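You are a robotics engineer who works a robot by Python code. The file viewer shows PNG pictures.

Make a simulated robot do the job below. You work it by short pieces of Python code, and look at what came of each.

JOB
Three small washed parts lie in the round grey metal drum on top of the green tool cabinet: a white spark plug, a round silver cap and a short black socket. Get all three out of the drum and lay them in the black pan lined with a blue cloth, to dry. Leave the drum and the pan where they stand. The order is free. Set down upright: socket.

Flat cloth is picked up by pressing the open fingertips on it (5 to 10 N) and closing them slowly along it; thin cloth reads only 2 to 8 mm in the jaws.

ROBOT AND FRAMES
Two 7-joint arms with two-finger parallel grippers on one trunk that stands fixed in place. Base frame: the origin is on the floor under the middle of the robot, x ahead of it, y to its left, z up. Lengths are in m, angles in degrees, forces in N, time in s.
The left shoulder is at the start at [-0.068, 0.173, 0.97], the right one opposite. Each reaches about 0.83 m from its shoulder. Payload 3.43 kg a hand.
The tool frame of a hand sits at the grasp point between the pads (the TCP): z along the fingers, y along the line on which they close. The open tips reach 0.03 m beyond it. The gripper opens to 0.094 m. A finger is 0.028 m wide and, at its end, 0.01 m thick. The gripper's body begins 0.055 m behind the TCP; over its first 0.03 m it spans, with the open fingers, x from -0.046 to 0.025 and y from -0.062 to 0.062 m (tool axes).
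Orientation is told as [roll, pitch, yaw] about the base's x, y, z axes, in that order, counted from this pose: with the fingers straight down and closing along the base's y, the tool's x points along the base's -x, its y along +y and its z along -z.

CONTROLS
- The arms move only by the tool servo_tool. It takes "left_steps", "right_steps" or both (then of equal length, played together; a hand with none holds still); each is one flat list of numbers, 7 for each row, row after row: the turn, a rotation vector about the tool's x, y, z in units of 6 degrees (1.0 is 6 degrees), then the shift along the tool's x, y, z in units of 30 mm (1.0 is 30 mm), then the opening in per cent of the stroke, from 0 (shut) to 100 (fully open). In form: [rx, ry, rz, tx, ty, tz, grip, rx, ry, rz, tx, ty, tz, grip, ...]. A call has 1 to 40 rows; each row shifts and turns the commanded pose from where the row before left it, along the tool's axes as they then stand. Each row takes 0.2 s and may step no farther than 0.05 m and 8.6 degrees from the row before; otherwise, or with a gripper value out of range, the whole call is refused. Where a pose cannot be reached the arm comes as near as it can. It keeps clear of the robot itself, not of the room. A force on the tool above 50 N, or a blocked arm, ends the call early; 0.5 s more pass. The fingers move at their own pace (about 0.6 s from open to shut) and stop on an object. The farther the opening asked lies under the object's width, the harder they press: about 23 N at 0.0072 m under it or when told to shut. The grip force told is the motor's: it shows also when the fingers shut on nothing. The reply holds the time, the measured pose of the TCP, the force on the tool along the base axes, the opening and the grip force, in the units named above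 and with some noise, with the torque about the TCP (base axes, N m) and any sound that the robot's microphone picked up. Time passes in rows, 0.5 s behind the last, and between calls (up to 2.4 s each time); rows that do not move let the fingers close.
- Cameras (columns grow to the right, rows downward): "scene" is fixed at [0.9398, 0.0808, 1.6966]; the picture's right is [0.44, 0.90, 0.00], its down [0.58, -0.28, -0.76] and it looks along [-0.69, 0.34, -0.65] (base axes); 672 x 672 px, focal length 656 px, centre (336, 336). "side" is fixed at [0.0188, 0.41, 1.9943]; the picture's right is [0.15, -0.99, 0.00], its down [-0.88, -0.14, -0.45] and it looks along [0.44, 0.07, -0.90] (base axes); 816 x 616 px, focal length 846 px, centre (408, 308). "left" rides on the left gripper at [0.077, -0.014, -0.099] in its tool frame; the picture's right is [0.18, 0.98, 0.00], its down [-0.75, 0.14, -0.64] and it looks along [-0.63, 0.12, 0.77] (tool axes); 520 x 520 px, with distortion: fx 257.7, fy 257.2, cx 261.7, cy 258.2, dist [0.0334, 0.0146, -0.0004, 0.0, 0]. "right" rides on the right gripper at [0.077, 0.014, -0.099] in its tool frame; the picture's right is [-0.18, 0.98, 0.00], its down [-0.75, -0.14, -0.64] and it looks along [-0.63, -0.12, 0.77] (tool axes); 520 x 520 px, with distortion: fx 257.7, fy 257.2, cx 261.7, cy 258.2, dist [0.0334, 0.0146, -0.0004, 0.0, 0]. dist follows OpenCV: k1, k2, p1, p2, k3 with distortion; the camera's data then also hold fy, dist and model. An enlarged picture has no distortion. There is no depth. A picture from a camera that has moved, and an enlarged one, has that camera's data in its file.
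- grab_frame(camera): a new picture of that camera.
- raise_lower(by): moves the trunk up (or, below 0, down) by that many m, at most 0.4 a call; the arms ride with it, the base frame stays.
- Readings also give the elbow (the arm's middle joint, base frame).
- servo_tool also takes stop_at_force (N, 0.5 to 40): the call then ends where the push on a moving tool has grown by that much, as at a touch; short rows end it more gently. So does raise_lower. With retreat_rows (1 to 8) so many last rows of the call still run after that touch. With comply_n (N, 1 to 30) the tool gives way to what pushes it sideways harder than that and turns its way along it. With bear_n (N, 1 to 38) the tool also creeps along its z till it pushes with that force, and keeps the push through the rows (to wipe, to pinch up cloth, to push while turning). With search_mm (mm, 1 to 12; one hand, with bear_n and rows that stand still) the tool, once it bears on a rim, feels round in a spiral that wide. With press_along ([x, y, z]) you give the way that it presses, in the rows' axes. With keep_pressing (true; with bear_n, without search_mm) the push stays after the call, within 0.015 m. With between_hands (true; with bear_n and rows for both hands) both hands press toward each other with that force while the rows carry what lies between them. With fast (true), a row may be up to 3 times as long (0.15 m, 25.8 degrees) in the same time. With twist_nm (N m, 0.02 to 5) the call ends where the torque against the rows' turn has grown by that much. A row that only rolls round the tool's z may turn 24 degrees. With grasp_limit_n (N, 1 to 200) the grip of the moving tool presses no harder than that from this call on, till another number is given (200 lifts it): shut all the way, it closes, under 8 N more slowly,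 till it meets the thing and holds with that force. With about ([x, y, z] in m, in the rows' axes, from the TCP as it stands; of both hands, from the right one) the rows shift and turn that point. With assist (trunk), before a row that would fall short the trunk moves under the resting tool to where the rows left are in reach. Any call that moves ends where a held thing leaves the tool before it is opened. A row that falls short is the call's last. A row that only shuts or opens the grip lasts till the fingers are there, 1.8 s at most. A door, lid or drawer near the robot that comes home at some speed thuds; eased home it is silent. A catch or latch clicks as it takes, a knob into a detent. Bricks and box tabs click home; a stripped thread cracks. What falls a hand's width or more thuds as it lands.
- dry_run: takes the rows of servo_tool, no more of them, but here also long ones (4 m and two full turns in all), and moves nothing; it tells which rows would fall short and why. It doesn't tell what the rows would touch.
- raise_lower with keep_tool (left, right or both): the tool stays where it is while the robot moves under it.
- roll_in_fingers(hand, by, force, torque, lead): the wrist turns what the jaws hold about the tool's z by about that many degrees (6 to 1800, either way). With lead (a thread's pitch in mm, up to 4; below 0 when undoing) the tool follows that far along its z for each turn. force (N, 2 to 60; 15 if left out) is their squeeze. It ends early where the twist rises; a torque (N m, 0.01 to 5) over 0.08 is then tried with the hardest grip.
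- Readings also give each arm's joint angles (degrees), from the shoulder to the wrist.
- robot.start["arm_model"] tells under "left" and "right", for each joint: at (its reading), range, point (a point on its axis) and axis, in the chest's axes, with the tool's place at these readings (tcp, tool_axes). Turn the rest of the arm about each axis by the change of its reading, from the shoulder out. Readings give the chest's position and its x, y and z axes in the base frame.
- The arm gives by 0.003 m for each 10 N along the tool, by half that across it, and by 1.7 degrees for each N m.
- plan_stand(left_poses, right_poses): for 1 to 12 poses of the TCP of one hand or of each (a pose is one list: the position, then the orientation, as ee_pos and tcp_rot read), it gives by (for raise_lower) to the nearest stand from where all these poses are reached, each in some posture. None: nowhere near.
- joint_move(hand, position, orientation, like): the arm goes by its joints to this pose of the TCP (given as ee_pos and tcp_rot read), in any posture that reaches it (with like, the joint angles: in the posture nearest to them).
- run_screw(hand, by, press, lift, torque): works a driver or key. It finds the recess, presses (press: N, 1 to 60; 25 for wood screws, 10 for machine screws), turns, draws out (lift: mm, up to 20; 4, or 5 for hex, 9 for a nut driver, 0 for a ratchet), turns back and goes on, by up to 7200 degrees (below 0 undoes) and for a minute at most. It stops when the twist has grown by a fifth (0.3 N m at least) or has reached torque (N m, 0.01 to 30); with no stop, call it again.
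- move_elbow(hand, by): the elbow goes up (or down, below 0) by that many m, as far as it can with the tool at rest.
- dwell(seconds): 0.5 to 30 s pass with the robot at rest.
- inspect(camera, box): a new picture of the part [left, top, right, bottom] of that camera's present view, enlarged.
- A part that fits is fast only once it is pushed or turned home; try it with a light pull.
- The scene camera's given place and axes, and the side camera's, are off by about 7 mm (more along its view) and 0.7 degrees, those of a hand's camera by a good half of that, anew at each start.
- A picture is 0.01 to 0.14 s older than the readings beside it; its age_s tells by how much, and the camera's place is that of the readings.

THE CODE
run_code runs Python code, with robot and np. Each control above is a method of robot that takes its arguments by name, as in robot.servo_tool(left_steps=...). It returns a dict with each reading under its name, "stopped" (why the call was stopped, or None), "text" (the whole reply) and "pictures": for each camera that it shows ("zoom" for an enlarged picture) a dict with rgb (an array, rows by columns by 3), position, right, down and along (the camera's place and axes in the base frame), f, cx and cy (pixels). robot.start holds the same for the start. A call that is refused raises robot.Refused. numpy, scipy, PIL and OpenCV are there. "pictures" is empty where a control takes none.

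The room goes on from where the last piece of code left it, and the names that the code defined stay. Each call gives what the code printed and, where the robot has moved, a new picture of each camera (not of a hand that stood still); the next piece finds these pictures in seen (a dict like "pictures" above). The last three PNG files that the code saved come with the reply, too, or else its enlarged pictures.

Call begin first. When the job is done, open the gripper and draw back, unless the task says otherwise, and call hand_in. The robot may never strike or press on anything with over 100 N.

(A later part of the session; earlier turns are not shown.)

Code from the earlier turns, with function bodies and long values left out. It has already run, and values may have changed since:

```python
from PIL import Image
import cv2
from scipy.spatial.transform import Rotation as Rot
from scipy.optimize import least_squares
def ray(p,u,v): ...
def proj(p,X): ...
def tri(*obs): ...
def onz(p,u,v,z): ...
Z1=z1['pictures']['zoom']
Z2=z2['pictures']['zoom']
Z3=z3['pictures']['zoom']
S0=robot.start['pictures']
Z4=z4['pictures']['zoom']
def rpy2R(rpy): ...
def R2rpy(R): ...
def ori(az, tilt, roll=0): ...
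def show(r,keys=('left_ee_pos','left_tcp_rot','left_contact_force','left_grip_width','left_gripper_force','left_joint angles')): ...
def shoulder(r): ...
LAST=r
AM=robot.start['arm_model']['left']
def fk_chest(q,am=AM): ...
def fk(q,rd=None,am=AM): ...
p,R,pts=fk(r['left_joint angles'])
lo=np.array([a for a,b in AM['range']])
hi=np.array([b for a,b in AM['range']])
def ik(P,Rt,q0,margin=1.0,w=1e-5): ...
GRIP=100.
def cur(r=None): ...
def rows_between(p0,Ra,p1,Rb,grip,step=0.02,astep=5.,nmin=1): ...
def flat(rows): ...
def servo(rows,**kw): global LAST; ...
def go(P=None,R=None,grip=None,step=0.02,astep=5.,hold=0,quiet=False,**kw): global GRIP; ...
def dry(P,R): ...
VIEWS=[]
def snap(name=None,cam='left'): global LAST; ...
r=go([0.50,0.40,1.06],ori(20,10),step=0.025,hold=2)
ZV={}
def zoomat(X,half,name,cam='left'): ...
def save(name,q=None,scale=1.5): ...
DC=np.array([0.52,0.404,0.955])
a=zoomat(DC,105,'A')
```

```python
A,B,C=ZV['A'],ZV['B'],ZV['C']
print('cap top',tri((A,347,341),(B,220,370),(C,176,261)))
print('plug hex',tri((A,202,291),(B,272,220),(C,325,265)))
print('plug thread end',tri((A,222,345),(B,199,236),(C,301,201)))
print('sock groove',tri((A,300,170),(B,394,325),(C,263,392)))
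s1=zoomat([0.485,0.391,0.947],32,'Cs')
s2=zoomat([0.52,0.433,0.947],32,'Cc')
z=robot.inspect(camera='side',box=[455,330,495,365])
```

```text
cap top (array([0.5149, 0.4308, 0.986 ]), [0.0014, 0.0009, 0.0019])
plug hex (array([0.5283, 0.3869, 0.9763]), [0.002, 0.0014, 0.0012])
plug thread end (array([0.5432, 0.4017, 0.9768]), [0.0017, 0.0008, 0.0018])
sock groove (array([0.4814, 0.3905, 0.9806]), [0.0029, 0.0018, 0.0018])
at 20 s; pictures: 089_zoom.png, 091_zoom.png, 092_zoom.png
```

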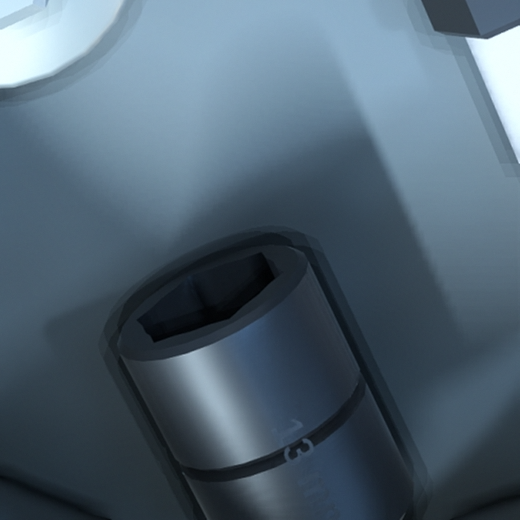

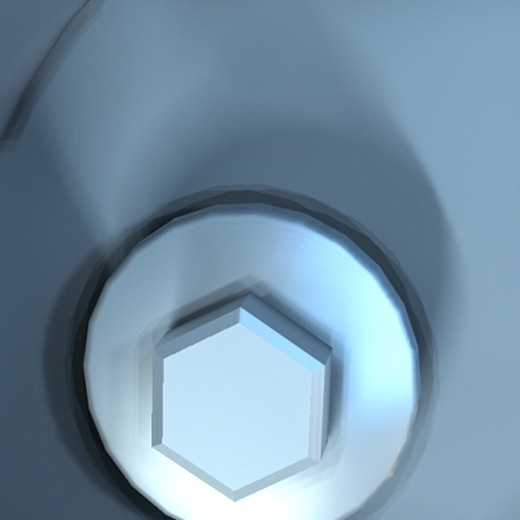

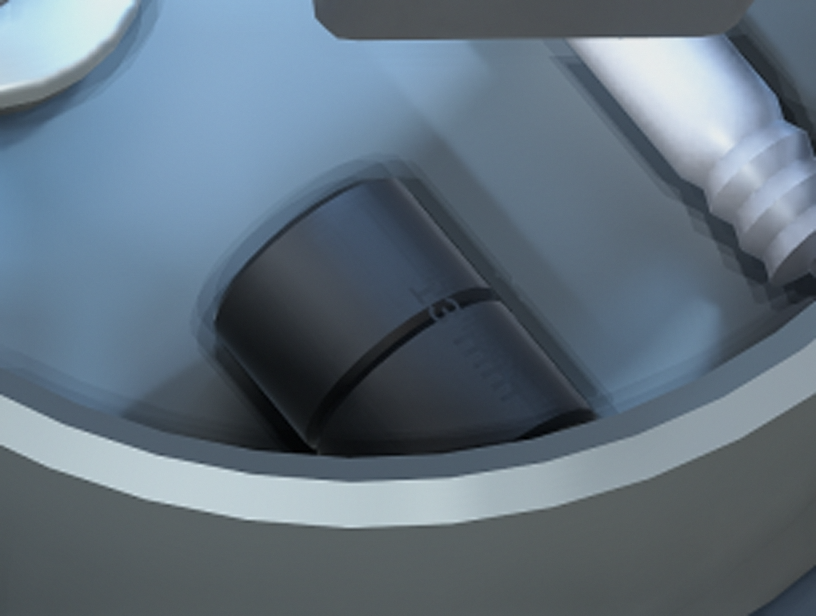

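```python
CAP=np.array([0.515,0.431,0.986])
def avgpose(n=3):
    ps=[];Rs=[]
    for i in range(n):
        r=robot.grab_frame(camera='left')
        if 'left_ee_pos' not in r: return cur()
        p,R=cur(r);ps.append(p);Rs.append(R)
    return np.mean(ps,0),Rot.from_matrix(Rs).mean().as_matrix()
r=robot.grab_frame(camera='left');print(r['text'])
cal=['Cc']
poses=[([0.515,0.42,1.075],ori(20,30,-170)),([0.47,0.42,1.10],ori(20,12,-150)),([0.52,0.46,1.08],ori(20,20,-90)),([0.49,0.44,1.065],ori(20,0,-60)),
       ([0.52,0.43,1.07],ori(20,12,0)),([0.46,0.42,1.07],ori(20,25,0)),([0.51,0.39,1.08],ori(20,15,70)),([0.50,0.42,1.065],ori(20,8,100))]
for i,(P,R) in enumerate(poses):
    t=dry(P,R)
    if 'every row' not in t: print(i,t);continue
    go(P,R,astep=8,hold=3)
    zoomat(CAP,34,f'c{i}');cal.append(f'c{i}')
M=np.zeros((3*400,3*400,3),np.uint8)
for i,n in enumerate(cal):
    M[i//3*400:i//3*400+400,i%3*400:i%3*400+400]=cv2.resize(ZV[n]['rgb'],(400,400),interpolation=cv2.INTER_AREA)
Image.fromarray(M).save('m.png')
```

```text
taken
ee_pos=[0.5156, 0.4212, 1.0759] | tcp_rot=[-5.9, 29.6, -171.8] | contact_force=[0.1, -0.9, 0.2] | grip_width=0.0942 | gripper_force=0.1 | joint angles=[-12.7, 23.9, -41.6, 79.0, 3.1, 40.3, 162.3] | stopped: None
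   err mm [0.6 1.2 0.9] deg 0.27
ee_pos=[0.4698, 0.4193, 1.0988] | tcp_rot=[-6.2, 10.6, 169.5] | contact_force=[0.2, 0.0, 0.2] | grip_width=0.0942 | gripper_force=0.1 | joint angles=[-7.3, 25.1, -37.7, 65.9, 0.6, 68.9, 143.0] | stopped: None
   err mm [-0.2 -0.7 -1.2] deg 0.27
ee_pos=[0.519, 0.4586, 1.0801] | tcp_rot=[-19.6, 0.3, 109.8] | contact_force=[-0.1, 0.0, -0.2] | grip_width=0.0942 | gripper_force=0.1 | joint angles=[7.2, 31.9, -24.0, 54.6, -0.5, 63.6, 81.8] | stopped: None
   err mm [-1.  -1.4  0.1] deg 0.54
ee_pos=[0.4907, 0.4415, 1.0655] | tcp_rot=[-0.1, -0.2, 80.4] | contact_force=[-0.8, 0.5, 0.0] | grip_width=0.0942 | gripper_force=0.1 | joint angles=[12.9, 42.2, -17.5, 35.3, -4.8, 91.5, 54.1] | stopped: None
   err mm [0.7 1.5 0.5] deg 0.46
ee_pos=[0.5189, 0.4294, 1.0694] | tcp_rot=[0.1, -11.9, 19.7] | contact_force=[0.3, 0.2, -0.2] | grip_width=0.0942 | gripper_force=0.1 | joint angles=[12.6, 34.7, -8.4, 49.9, -12.8, 73.4, -0.2] | stopped: None
   err mm [-1.1 -0.6 -0.6] deg 0.31
ee_pos=[0.4616, 0.4199, 1.0696] | tcp_rot=[0.0, -25.1, 20.0] | contact_force=[-0.2, -0.4, 0.9] | grip_width=0.0942 | gripper_force=0.1 | joint angles=[9.7, 13.1, -10.6, 88.7, -18.9, 43.5, 5.7] | stopped: None
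   err mm [ 1.6 -0.1 -0.4] deg 0.1
ee_pos=[0.5092, 0.3897, 1.0806] | tcp_rot=[13.8, -5.2, -50.6] | contact_force=[0.4, 0.9, 0.1] | grip_width=0.0942 | gripper_force=0.0 | joint angles=[13.6, 26.7, 1.9, 64.5, -22.1, 66.4, -60.2] | stopped: None
   err mm [-0.8 -0.3  0.6] deg 0.35
ee_pos=[0.5008, 0.4203, 1.0652] | tcp_rot=[7.9, 1.3, -79.9] | contact_force=[0.1, -0.9, -1.1] | grip_width=0.0942 | gripper_force=0.1 | joint angles=[19.8, 32.8, 6.6, 53.8, -22.7, 76.8, -94.8] | stopped: None
   err mm [0.8 0.3 0.2] deg 0.09
at 35 s; pictures: scene, left, side, m.png
```

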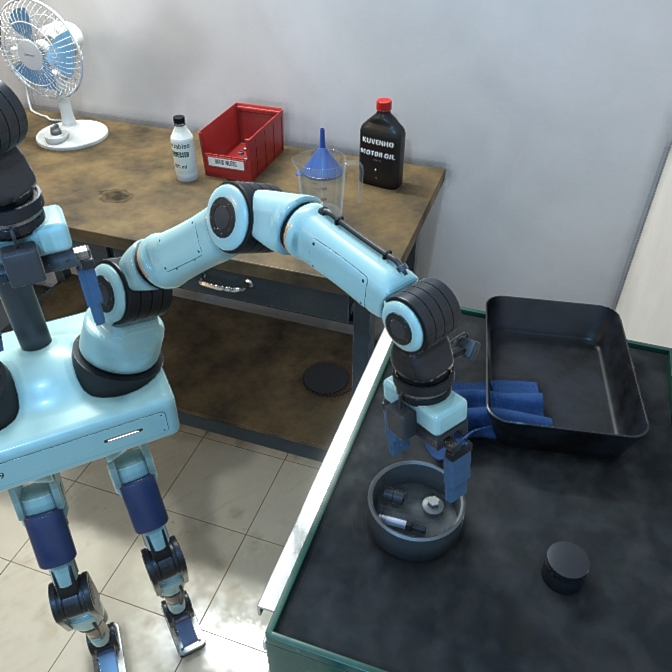

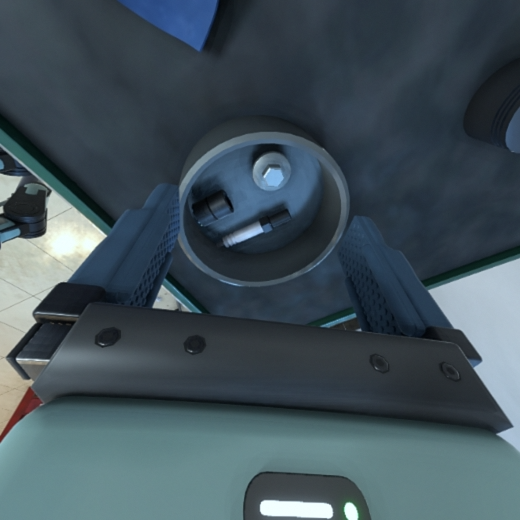

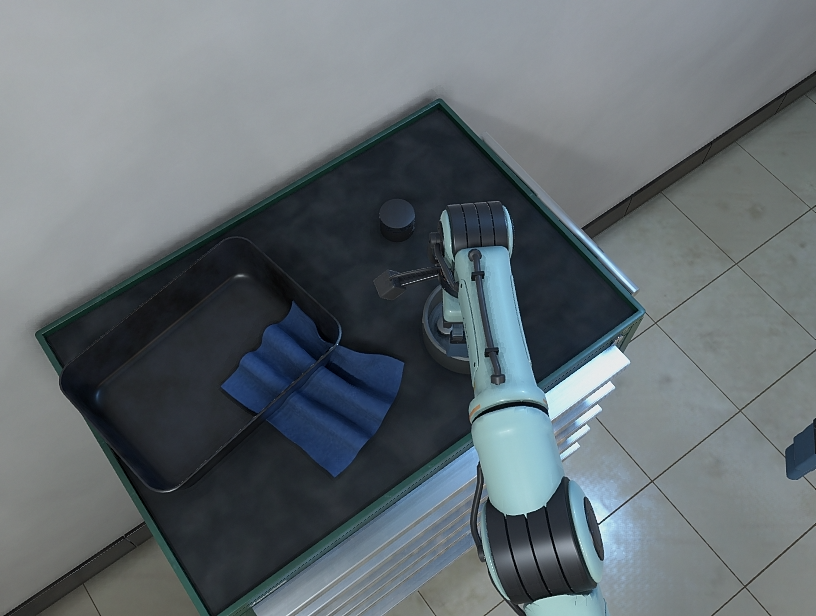

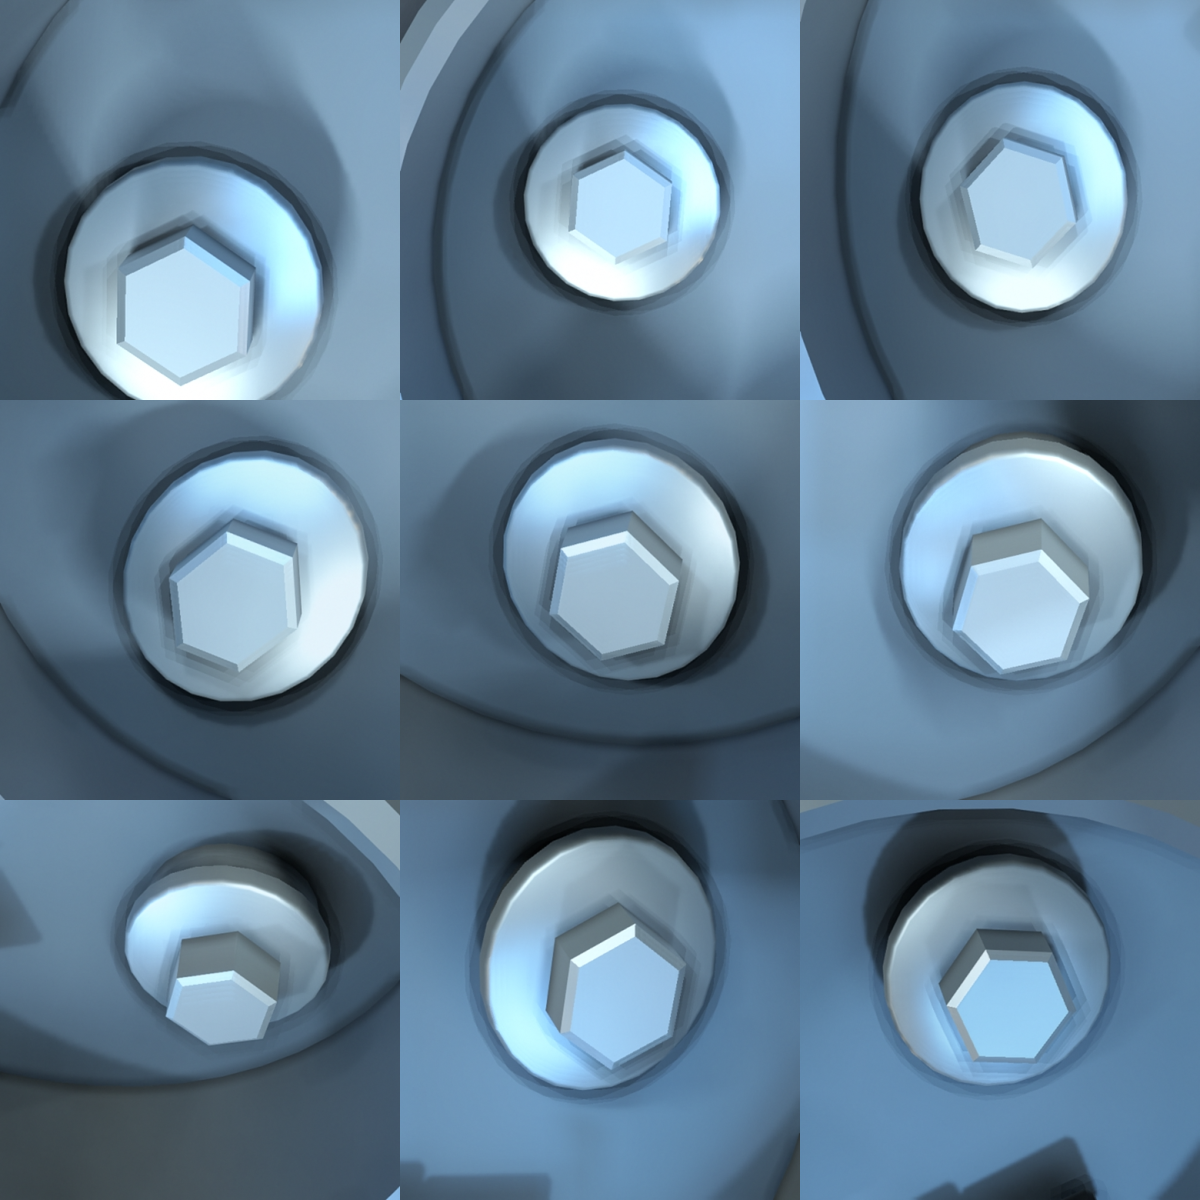

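```python
cs=[(182,311),(621,209),(1021,206),(232,604),(614,598),(1020,616),(221,1012),(621,1000),(1012,1010)]
obs=[]
for i,(n,(u,v)) in enumerate(zip(cal,cs)):
    obs.append((ZV[n],(u-i%3*400)*1.3,(v-i//3*400)*1.3))
obs+=[(A,347,342),(B,220,370),(C,176,261)]
def corr(p,x):
    q=dict(p);Rt=p['tcp'][1]
    dR=Rt@Rot.from_rotvec(x[3:6]).as_matrix()@Rt.T
    q['position']=np.array(p['position'])+Rt@x[:3]
    for k in('right','down','along'): q[k]=dR@np.array(p[k])
    return q
def res(y):
    X=y[6:9];out=[]
    for p,u,v in obs:
        o,d=ray(corr(p,y),u,v);e=(X-o)-d*((X-o)@d);out+=list(e/0.0007)
    return np.r_[out,y[:3]/0.003,y[3:6]/np.radians(0.35)]
s=least_squares(res,np.r_[np.zeros(6),CAP]);XC=s.x[:6]
print(s.x[:3]*1000,np.degrees(s.x[3:6]),s.x[6:]);print(np.round(np.linalg.norm(s.fun[:-6].reshape(-1,3),axis=1)*0.7,2))
print('sd',np.sqrt(np.diag(np.linalg.inv(s.jac.T@s.jac)))*1000)
print(tri(*obs))
cA,cB,cC=[corr(p,XC) for p in (A,B,C)]
print('plug hex',tri((cA,202,291),(cB,272,220),(cC,325,265)))
print('plug thread end',tri((cA,222,345),(cB,199,236),(cC,301,201)))
print('sock groove',tri((cA,300,170),(cB,394,325),(cC,263,392)))
```

```text
[-0.9706 -0.9434  0.5906] [ 0.3529  0.2117 -0.0823] [0.5153 0.4309 0.9858]
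[0.91 0.94 0.63 1.03 0.62 1.28 1.25 0.87 1.04 0.62 0.67 0.91]
sd [1.1182 1.0665 1.5488 5.1429 5.2391 4.7222 0.4196 0.2808 1.7036]
(array([0.5147, 0.4306, 0.9871]), [0.0022, 0.0026, 0.0022, 0.0027, 0.0014, 0.0028, 0.0031, 0.0021, 0.0014, 0.0013, 0.0007, 0.0022])
plug hex (array([0.5293, 0.3873, 0.9751]), [0.0004, 0.0005, 0.0007])
plug thread end (array([0.5441, 0.4022, 0.9756]), [0.0005, 0.0004, 0.0002])
sock groove (array([0.4822, 0.391 , 0.9791]), [0.0009, 0.0009, 0.0001])
at 35 s; pictures: none, as the robot has not moved
```

```python
def fitcirc(obs,x0):
    def f(x):
        out=[]
        for p,pts in obs:
            for u,v in pts:
                X=onz(p,u,v,x[2]);out.append(np.hypot(*(X[:2]-x[:2]))-x[3])
        return np.array(out)
    s=least_squares(f,x0);return s.x,np.round(np.abs(s.fun).max(),4)
rim_in=[(cA,[(270,110),(150,139),(50,280),(130,440),(270,482),(400,446),(484,310),(440,175)]),
        (cB,[(270,91),(130,150),(65,290),(110,410),(260,485),(440,136)]),
        (cC,[(260,69),(120,132),(400,130),(478,270),(280,489),(130,435),(400,447)])]
print('rim inner',fitcirc(rim_in,[0.516,0.402,1.0,0.058]))
rim_out=[(cA,[(270,89),(25,290),(270,494),(509,300),(100,148),(440,144)]),(cB,[(270,68),(50,290),(290,505),(450,120)]),(cC,[(260,51),(498,270),(280,504),(100,125)])]
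print('rim outer',fitcirc(rim_out,[0.516,0.402,1.0,0.063]))
floor=[(cA,[(82,220),(150,352),(280,400),(400,362),(457,240)]),(cB,[(105,250),(160,368),(280,420),(470,240),(270,101)]),(cC,[(437,250),(270,87),(103,260),(200,412),(330,414)])]
print('floor',fitcirc(floor,[0.516,0.402,0.965,0.058]))
capo=[(corr(ZV[n],XC),[((u-i%3*400)*1.3,(v-i//3*400)*1.3) for u,v in pts]) for i,n,pts in [(1,'c0',[(525,203),(719,203),(622,104),(622,299)]),(2,'c1',[(921,197),(1127,197),(1025,84),(1022,311)]),(3,'c2',[(124,585),(368,565),(245,452),(235,700)]),(4,'c3',[(503,555),(740,570),(615,447),(625,680)]),(5,'c4',[(903,560),(1138,560),(1020,452),(1020,680)]),(6,'c5',[(125,940),(325,950),(225,881)]),(7,'c6',[(485,965),(717,940),(600,1087)])]]
print('cap disc',fitcirc(capo,[0.515,0.431,0.975,0.015]))
def cyl_pts(a,b,r,n=36):
    a=np.array(a,float);b=np.array(b,float);d=(b-a)/np.linalg.norm(b-a)
    e=np.cross(d,[0,0,1.]) if abs(d[2])<0.9 else np.cross(d,[1.,0,0]);e/=np.linalg.norm(e);g=np.cross(d,e)
    t=np.linspace(0,2*np.pi,n+1)[:,None];ring=r*(np.cos(t)*e+np.sin(t)*g)
    return a+ring,b+ring
def overlay(p,curves,scale=1.5,col=(255,0,0)):
    im=cv2.resize(p['rgb'],None,fx=scale,fy=scale,interpolation=cv2.INTER_CUBIC).copy()
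    for c in curves:
        uv=(proj(p,c)+0.0)*scale
        cv2.polylines(im,[np.round(uv*8).astype(np.int32)],False,col,1,cv2.LINE_AA,3)
    return im
sk=zoomat([0.482,0.391,0.977],40,'Ds');dk=zoomat([0.516,0.402,0.98],90,'D')
```

```text
rim inner (array([0.5163, 0.4022, 1.0044, 0.0572]), np.float64(0.0019))
rim outer (array([0.5159, 0.4026, 1.0063, 0.0617]), np.float64(0.0012))
floor (array([0.5158, 0.4031, 0.9686, 0.0546]), np.float64(0.0041))
cap disc (array([0.5151, 0.4308, 0.9771, 0.0142]), np.float64(0.0013))
at 35 s; pictures: 128_zoom.png, 130_zoom.png
```

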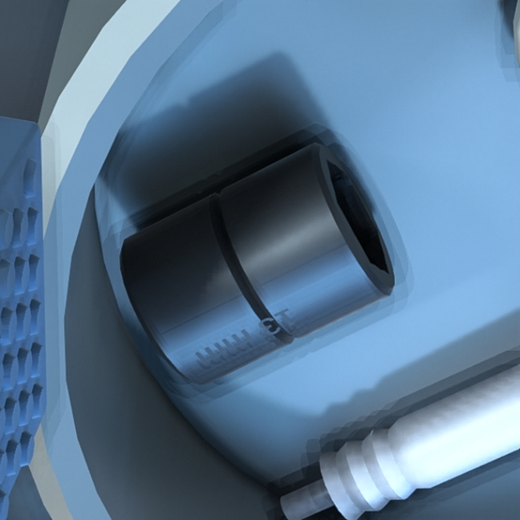

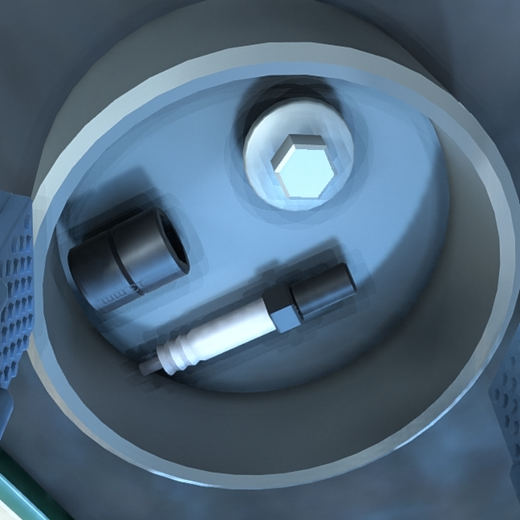

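```python
cD,cDs,cCs=[corr(ZV[n],XC) for n in('D','Ds','Cs')]
cD=dict(cD)
print('hex face',tri((cDs,356,219),(cCs,213,303),(cC,249,362),(cD,175,241)))
def line_dist(o,d,a,u):
    n=np.cross(d,u);return abs((a-o)@n)/np.linalg.norm(n)
def fit_socket(sil,ringH,ringD,x0,fixL=None):
    # x: centre(3), az, r, L
    def f(x):
        c=x[:3];u=np.array([np.cos(x[3]),np.sin(x[3]),0]);out=[]
        for p,pts in sil:
            for a,b in pts:
                o,d=ray(p,a,b);out.append(line_dist(o,d,c,u)-x[4])
        for rings,sg in((ringH,1),(ringD,-1)):
            ring=cyl_pts(c+sg*u*x[5]/2,c+sg*u*(x[5]/2+1),x[4],360)[0]
            for p,pts in rings:
                for a,b in pts:
                    o,d=ray(p,a,b);e=(ring-o)-np.outer((ring-o)@d,d);out.append(np.linalg.norm(e,axis=1).min())
        return np.array(out)
    s=least_squares(f,x0,diff_step=1e-4,x_scale=[.001,.001,.001,.05,.001,.001]);return s.x,np.abs(s.fun).max()
sil=[(cDs,[(130,234),(310,146),(200,383),(385,297)]),(cCs,[(122,360),(195,510),(312,262),(415,480)]),(cA,[(256,140),(275,220),(336,140),(340,205)]),(cB,[(350,298),(435,289),(352,364)]),(cC,[(224,378),(252,432),(274,355),(301,415)])]
rH=[(cDs,[(322,180),(345,240),(375,285),(395,270)]),(cCs,[(170,358),(250,328),(200,272),(305,270)]),(cA,[(308,230)]),(cB,[(344,330)])]
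rD=[(cDs,[(121,260),(140,325),(170,368)]),(cB,[(443,320)]),(cC,[(280,435)])]
SK,e=fit_socket(sil,rH,rD,[0.482,0.391,0.977,np.radians(35),0.0095,0.026]);print(SK,np.degrees(SK[3]),e)
pe=tri((cA,222,345),(cB,199,236),(cC,301,201),(cD,350,277));pt=tri((cB,457,186),(cC,377,388),(cD,142,368));print(pe,pt)
ph=tri((cA,202,291),(cB,272,220),(cC,325,265),(cD,282,308));print(ph)
u=np.array([np.cos(SK[3]),np.sin(SK[3]),0])
curves=list(cyl_pts(SK[:3]-u*SK[5]/2,SK[:3]+u*SK[5]/2,SK[4]))+list(cyl_pts([0.516,0.4025,0.9675],[0.516,0.4025,1.005],0.057))+[np.array([pe[0],pt[0]])]+list(cyl_pts([0.5152,0.4308,0.9675],[0.5152,0.4308,0.977],0.0142))
pu=(pe[0]-pt[0]);pu/=np.linalg.norm(pu)
curves+=list(cyl_pts(ph[0]-pu*0.004,ph[0]+pu*0.004,0.0075))+list(cyl_pts(ph[0]-pu*0.03,pe[0],0.005))
ims=[overlay(p,curves,1.2) for p in (cA,cB,cC,cD)]
Image.fromarray(np.vstack([np.hstack(ims[:2]),np.hstack(ims[2:])])).save('m.png')
```

```text
hex face (array([0.49  , 0.3994, 0.9764]), [0.0004, 0.0007, 0.0004, 0.0003])
[0.4805 0.3905 0.9772 0.7736 0.0096 0.027 ] 44.32440944091787 0.001563642798551472
(array([0.5436, 0.4022, 0.975 ]), [0.0007, 0.0009, 0.0003, 0.0015]) (array([0.4941, 0.3526, 0.9711]), [0.0006, 0.0005, 0.0009])
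(array([0.5286, 0.3871, 0.9748]), [0.0011, 0.0008, 0.0007, 0.002])
at 35 s; pictures: m.png
```

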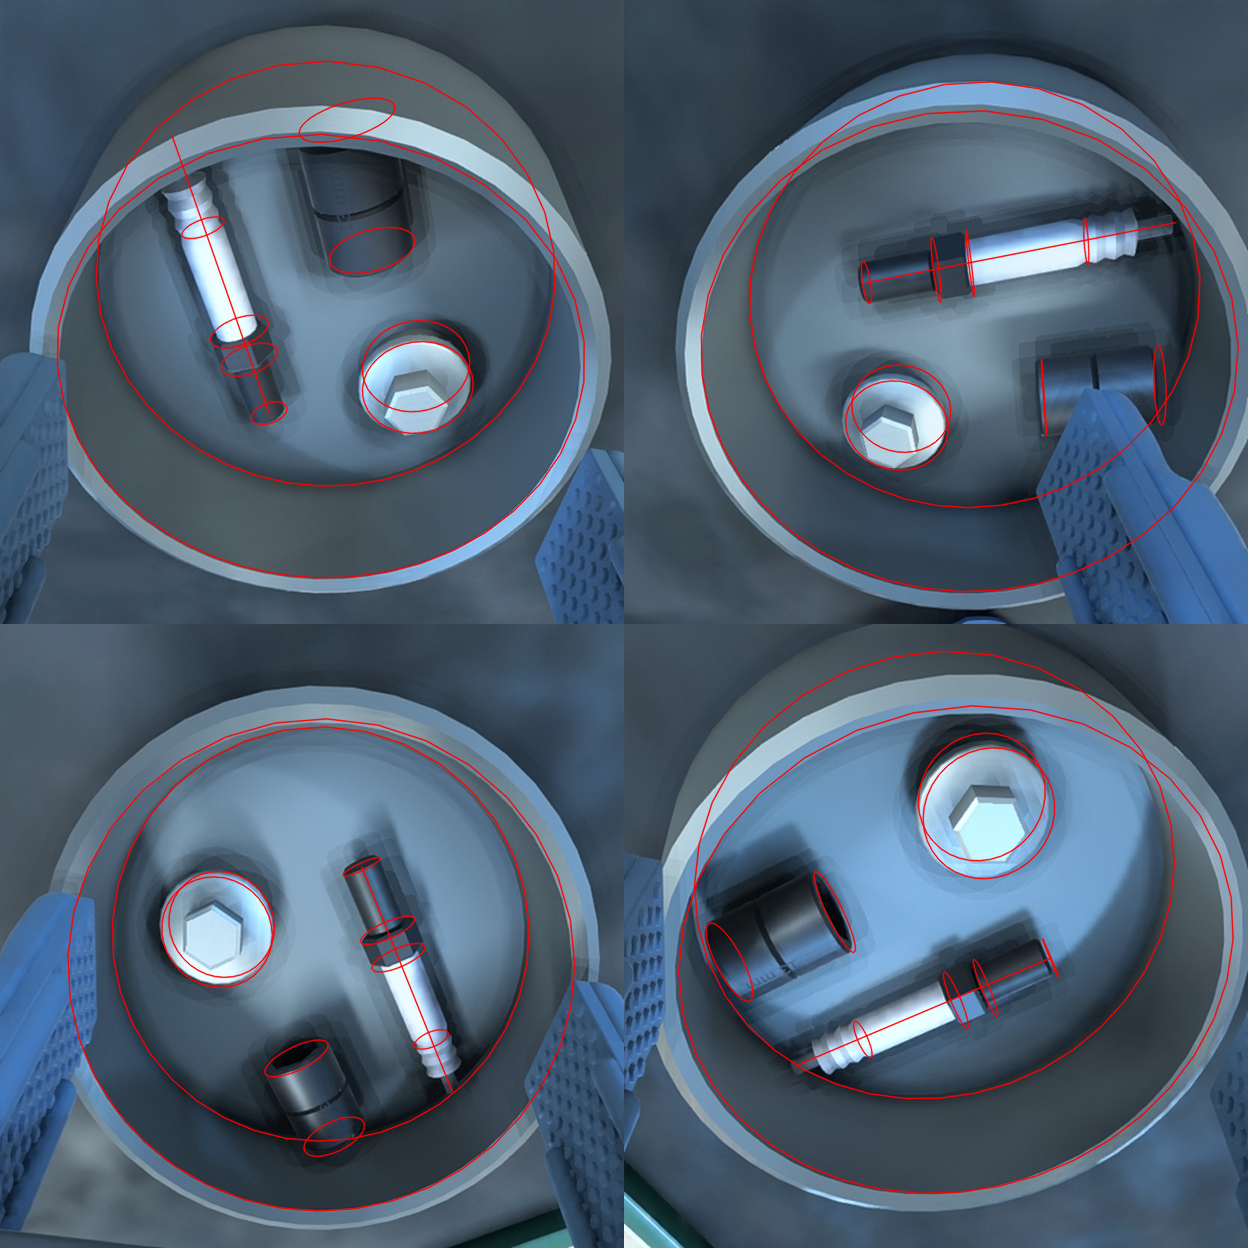

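```python
go([0.46,0.45,1.13],ori(30,15,0),astep=8,quiet=True)
P=[0.34,0.68,1.14];R=ori(55,35,-160)
print(dry(P,R))
go([0.40,0.58,1.15],ori(48,28,-90),astep=8)
PV={}
def full(name):
    r=robot.inspect(camera='left',box=[60,0,460,400]);q=dict(r['pictures']['zoom']);q['tcp']=cur();ZV[name]=q;return q
full('P0')
go(P,R,astep=8,hold=2)
full('P1')
```

```text
every row is in reach
ee_pos=[0.3994, 0.5779, 1.1494] | tcp_rot=[-27.7, 0.3, 138.3] | contact_force=[-0.3, 0.4, -0.1] | grip_width=0.0942 | gripper_force=0.1 | joint angles=[9.8, 15.2, -31.4, 66.7, -9.3, 56.9, 99.7] | stopped: None
   err mm [-0.6 -2.1 -0.6] deg 0.52
ee_pos=[0.3413, 0.6804, 1.1402] | tcp_rot=[-13.7, 32.6, -149.1] | contact_force=[0.6, 0.5, 1.1] | grip_width=0.0942 | gripper_force=0.1 | joint angles=[16.8, 18.5, -44.4, 64.9, 7.7, 47.4, 155.9] | stopped: None
   err mm [1.3 0.4 0.2] deg 0.2
at 44 s; pictures: scene, left, side, 134_zoom.png, 136_zoom.png
```

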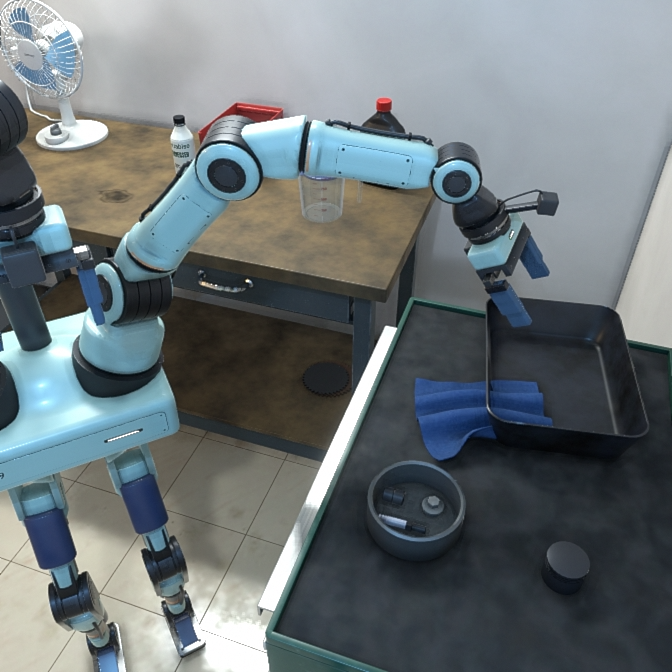

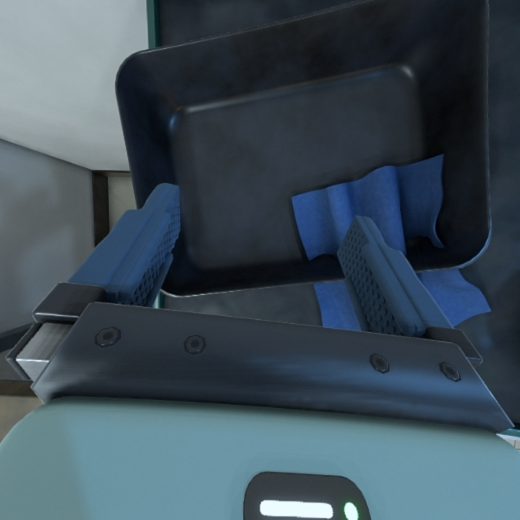

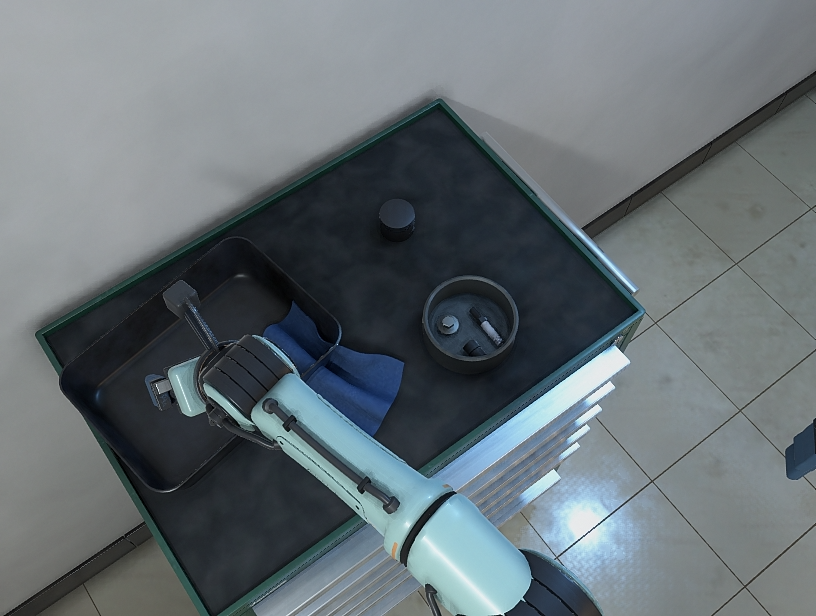

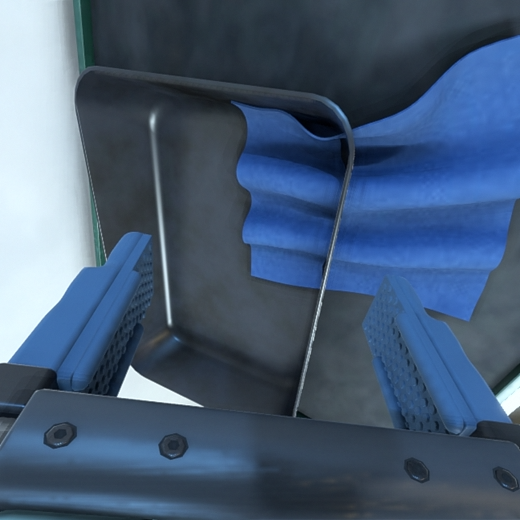

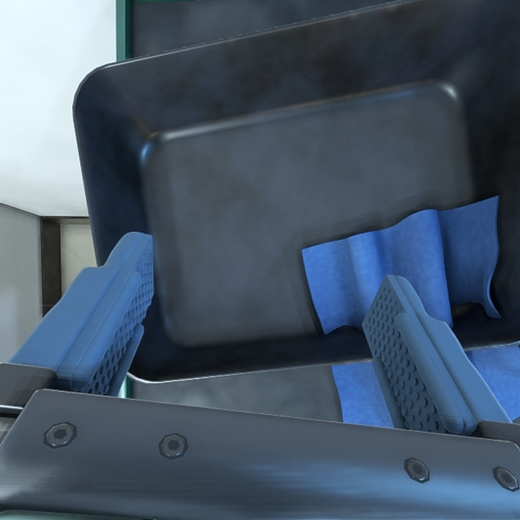

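```python
P0,P1=corr(ZV['P0'],XC),corr(ZV['P1'],XC)
F1=dict(seen['left']);F1['tcp']=cur();F1=corr(F1,XC)
k1=tri((P0,251,276),(P1,302,249));k2=tri((P0,231,100),(P1,498,196));print(k1,k2)
# joint fit of both fixed cameras
def corrF(p,x):
    q=dict(p);dR=Rot.from_rotvec(x[3:6]).as_matrix();q['position']=np.array(p['position'])+x[:3]
    for k in('right','down','along'): q[k]=dR@np.array(p[k])
    return q
known=[(np.array([0.5153,0.4309,0.9858]),[(0,Z1,401,291),(1,Z2,306,290)]),(np.array([0.5288,0.3872,0.975]),[(0,Z1,285,410),(1,Z2,463,289)]),
       (np.array([0.516,0.4025,1.006]),[(0,Z1,320,292),(1,Z2,411,275)]),(k1[0],[(0,Z4,338,326),(1,Z3,391,358)]),(k2[0],[(1,Z3,528,193)])]
def resF(y):
    out=[]
    for X,ob in known:
        for c,p,u,v in ob:
            o,d=ray(corrF(p,y[6*c:6*c+6]),u,v);out+=list(((X-o)-d*((X-o)@d))/0.0012)
    for c in(0,1): out+=list(y[6*c:6*c+3]/0.008)+list(y[6*c+3:6*c+6]/np.radians(0.6))
    return np.array(out)
s=least_squares(resF,np.zeros(12));XF=s.x.reshape(2,6);print(XF[:,:3],np.degrees(XF[:,3:]),np.abs(s.fun).max())
sc=lambda p:corrF(p,XF[0]);sd=lambda p:corrF(p,XF[1])
print('cab corner2',tri((sc(S0['scene']),268,632),(sd(S0['side']),644,311)))
print('cab corner',tri((sc(S0['scene']),412,298),(sd(S0['side']),205,640)))
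print('black cyl',tri((sc(S0['scene']),567,559),(sd(S0['side']),397,213)))
print('cloth corner',tri((sc(Z4),39,317),(sd(Z3),611,533),(P0,470,321)))
print('cloth corner',tri((sc(Z4),97,519),(sd(Z3),743,314)))
def rrect(x,n=12):
    cx,cy,z,az,a,b,r=x;pts=[]
    for k,(sx,sy) in enumerate([(1,1),(-1,1),(-1,-1),(1,-1)]):
        for t in np.linspace(0,np.pi/2,n)+k*np.pi/2: pts.append([sx*(a-r)+r*np.cos(t),sy*(b-r)+r*np.sin(t)])
    pts=np.array(pts+[pts[0]]);c,s_=np.cos(az),np.sin(az)
    return np.c_[cx+c*pts[:,0]-s_*pts[:,1],cy+s_*pts[:,0]+c*pts[:,1],np.full(len(pts),z)]
def sd_rr(X,x):
    cx,cy,z,az,a,b,r=x;c,s_=np.cos(az),np.sin(az);X=np.atleast_2d(X)
    l=np.abs(np.c_[c*(X[:,0]-cx)+s_*(X[:,1]-cy),-s_*(X[:,0]-cx)+c*(X[:,1]-cy)])-[a-r,b-r]
    return np.linalg.norm(np.maximum(l,0),axis=1)+np.minimum(l.max(1),0)-r
rim=[(sd(Z3),[(420,71),(250,189),(130,287),(80,348),(180,481),(285,563),(450,428),(590,303),(622,258),(530,150)]),
     (sc(Z4),[(213,200),(214,380),(260,422),(420,443),(570,462),(615,432),(580,295),(510,139),(370,124),(245,113)]),
     (P0,[(200,77),(90,66),(76,110),(98,230),(354,150),(325,280),(298,400)]),(P1,[(110,63),(73,110),(97,260),(260,32),(400,2),(150,382),(330,363)])]
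s=least_squares(lambda x:np.array([sd_rr(onz(p,u,v,x[2]),x)[0] for p,pts in rim for u,v in pts]),[0.39,0.73,1.03,np.radians(-33),0.15,0.1,0.025]);PAN=s.x;print(PAN,np.degrees(PAN[3]),np.abs(s.fun).max())
for u,v in [(165,140),(440,92),(178,335)]: print('floor corner',onz(P1,u,v,0.966))
ims=[overlay(p,[rrect(PAN)],1.2)[:624,:624] for p in (P0,P1)]
Image.fromarray(np.hstack(ims)).save('m.png')
```

```text
(array([0.3849, 0.7073, 0.9731]), [0.0001, 0.0001]) (array([0.5092, 0.6372, 0.9952]), [0.0008, 0.0008])
[[-0.0088  0.008   0.0034]
 [ 0.0065  0.0007 -0.0043]] [[ 0.2418  0.4923  0.4601]
 [-0.1269 -0.3452  0.0819]] 1.0948376065266288
cab corner2 (array([0.5782, 0.1735, 0.9739]), [0.0004, 0.0004])
cab corner (array([0.0868, 0.653 , 0.9587]), [0.0022, 0.0022])
black cyl (array([0.6629, 0.5225, 1.0002]), [0.0008, 0.0008])
cloth corner (array([0.2917, 0.5396, 0.9704]), [0.0004, 0.0003, 0.0005])
cloth corner (array([0.4528, 0.4802, 0.974 ]), [0.0004, 0.0004])
[ 0.4005  0.7231  1.0319 -0.6199  0.1495  0.1091  0.0305] -35.51536738191382 0.0020885435975897745
floor corner [0.3627 0.8566 0.966 ]
floor corner [0.5451 0.7239 0.966 ]
floor corner [0.2547 0.7279 0.966 ]
at 44 s; pictures: m.png
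```

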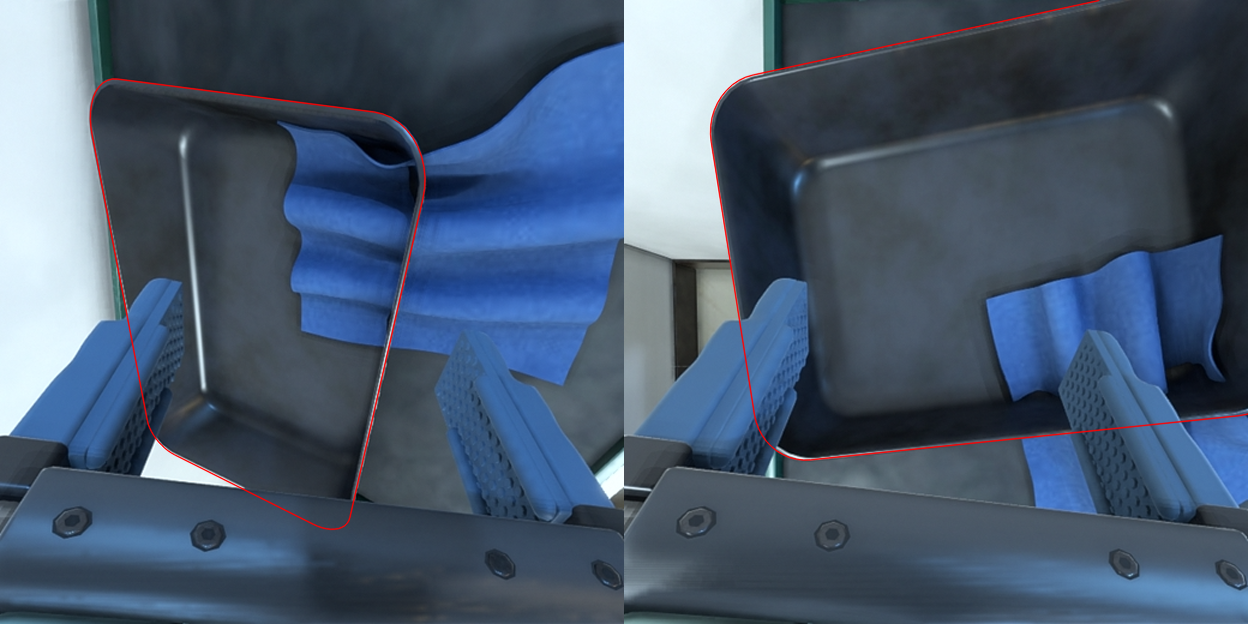

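```python
# turn the hand so that the scene camera looks along its closing line
Pn=np.array([0.47,0.45,1.16])
v=Pn-S0['scene']['position'];print(v, np.degrees(np.arctan2(v[1],v[0])))
go([0.40,0.58,1.16],ori(50,25,-70),astep=8,quiet=True)
go(Pn,ori(52,5,0),grip=40,astep=8,hold=3)
p,R=cur()
r=robot.grab_frame(camera='scene');u,v=proj(sc(r['pictures']['scene']),p-R[:,2]*0.03)[0]
z=robot.inspect(camera='scene',box=[int(u-70),int(v-70),int(u+70),int(v+70)]);ZF=sc(z['pictures']['zoom'])
w=LAST['left_grip_width']
def box_curves(p,R,x0,x1,y0,y1,z0,z1):
    c=lambda x,y,z:p+R@np.array([x,y,z])
    return [np.array([c(x0,y,z0),c(x1,y,z0),c(x1,y,z1),c(x0,y,z1),c(x0,y,z0)]) for y in(y0,y1)]+[np.array([c(x,y0,z),c(x,y1,z)]) for x in(x0,x1) for z in (z0,z1)]
cv_=box_curves(p,R,-.014,.014,w/2,w/2+.01,-0.04,0.03)+box_curves(p,R,-.014,.014,-w/2,-w/2-.01,-0.04,0.03)+box_curves(p,R,-.046,.025,-.062,.062,-0.085,-0.055)
Image.fromarray(np.hstack([overlay(ZF,[],1.2),overlay(ZF,cv_,1.2)])).save('m.png')
q=corr(zoomat(p+R[:,2]*0.01,90,'F'),XC)
Image.fromarray(np.hstack([overlay(q,[],1.4),overlay(q,cv_[:12],1.4)])).save('m2.png')
```

```text
[-0.4698  0.3692 -0.5366] 141.8373876610758
ee_pos=[0.4695, 0.4491, 1.1598] | tcp_rot=[-0.3, -5.2, 52.2] | contact_force=[-0.3, -0.8, 0.3] | grip_width=0.0378 | gripper_force=0.1 | joint angles=[14.1, 43.6, -15.6, 12.9, -8.2, 107.5, 23.4] | stopped: None
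   err mm [-0.5 -0.9 -0.2] deg 0.4
at 50 s; pictures: scene, left, side, m.png, m2.png
```

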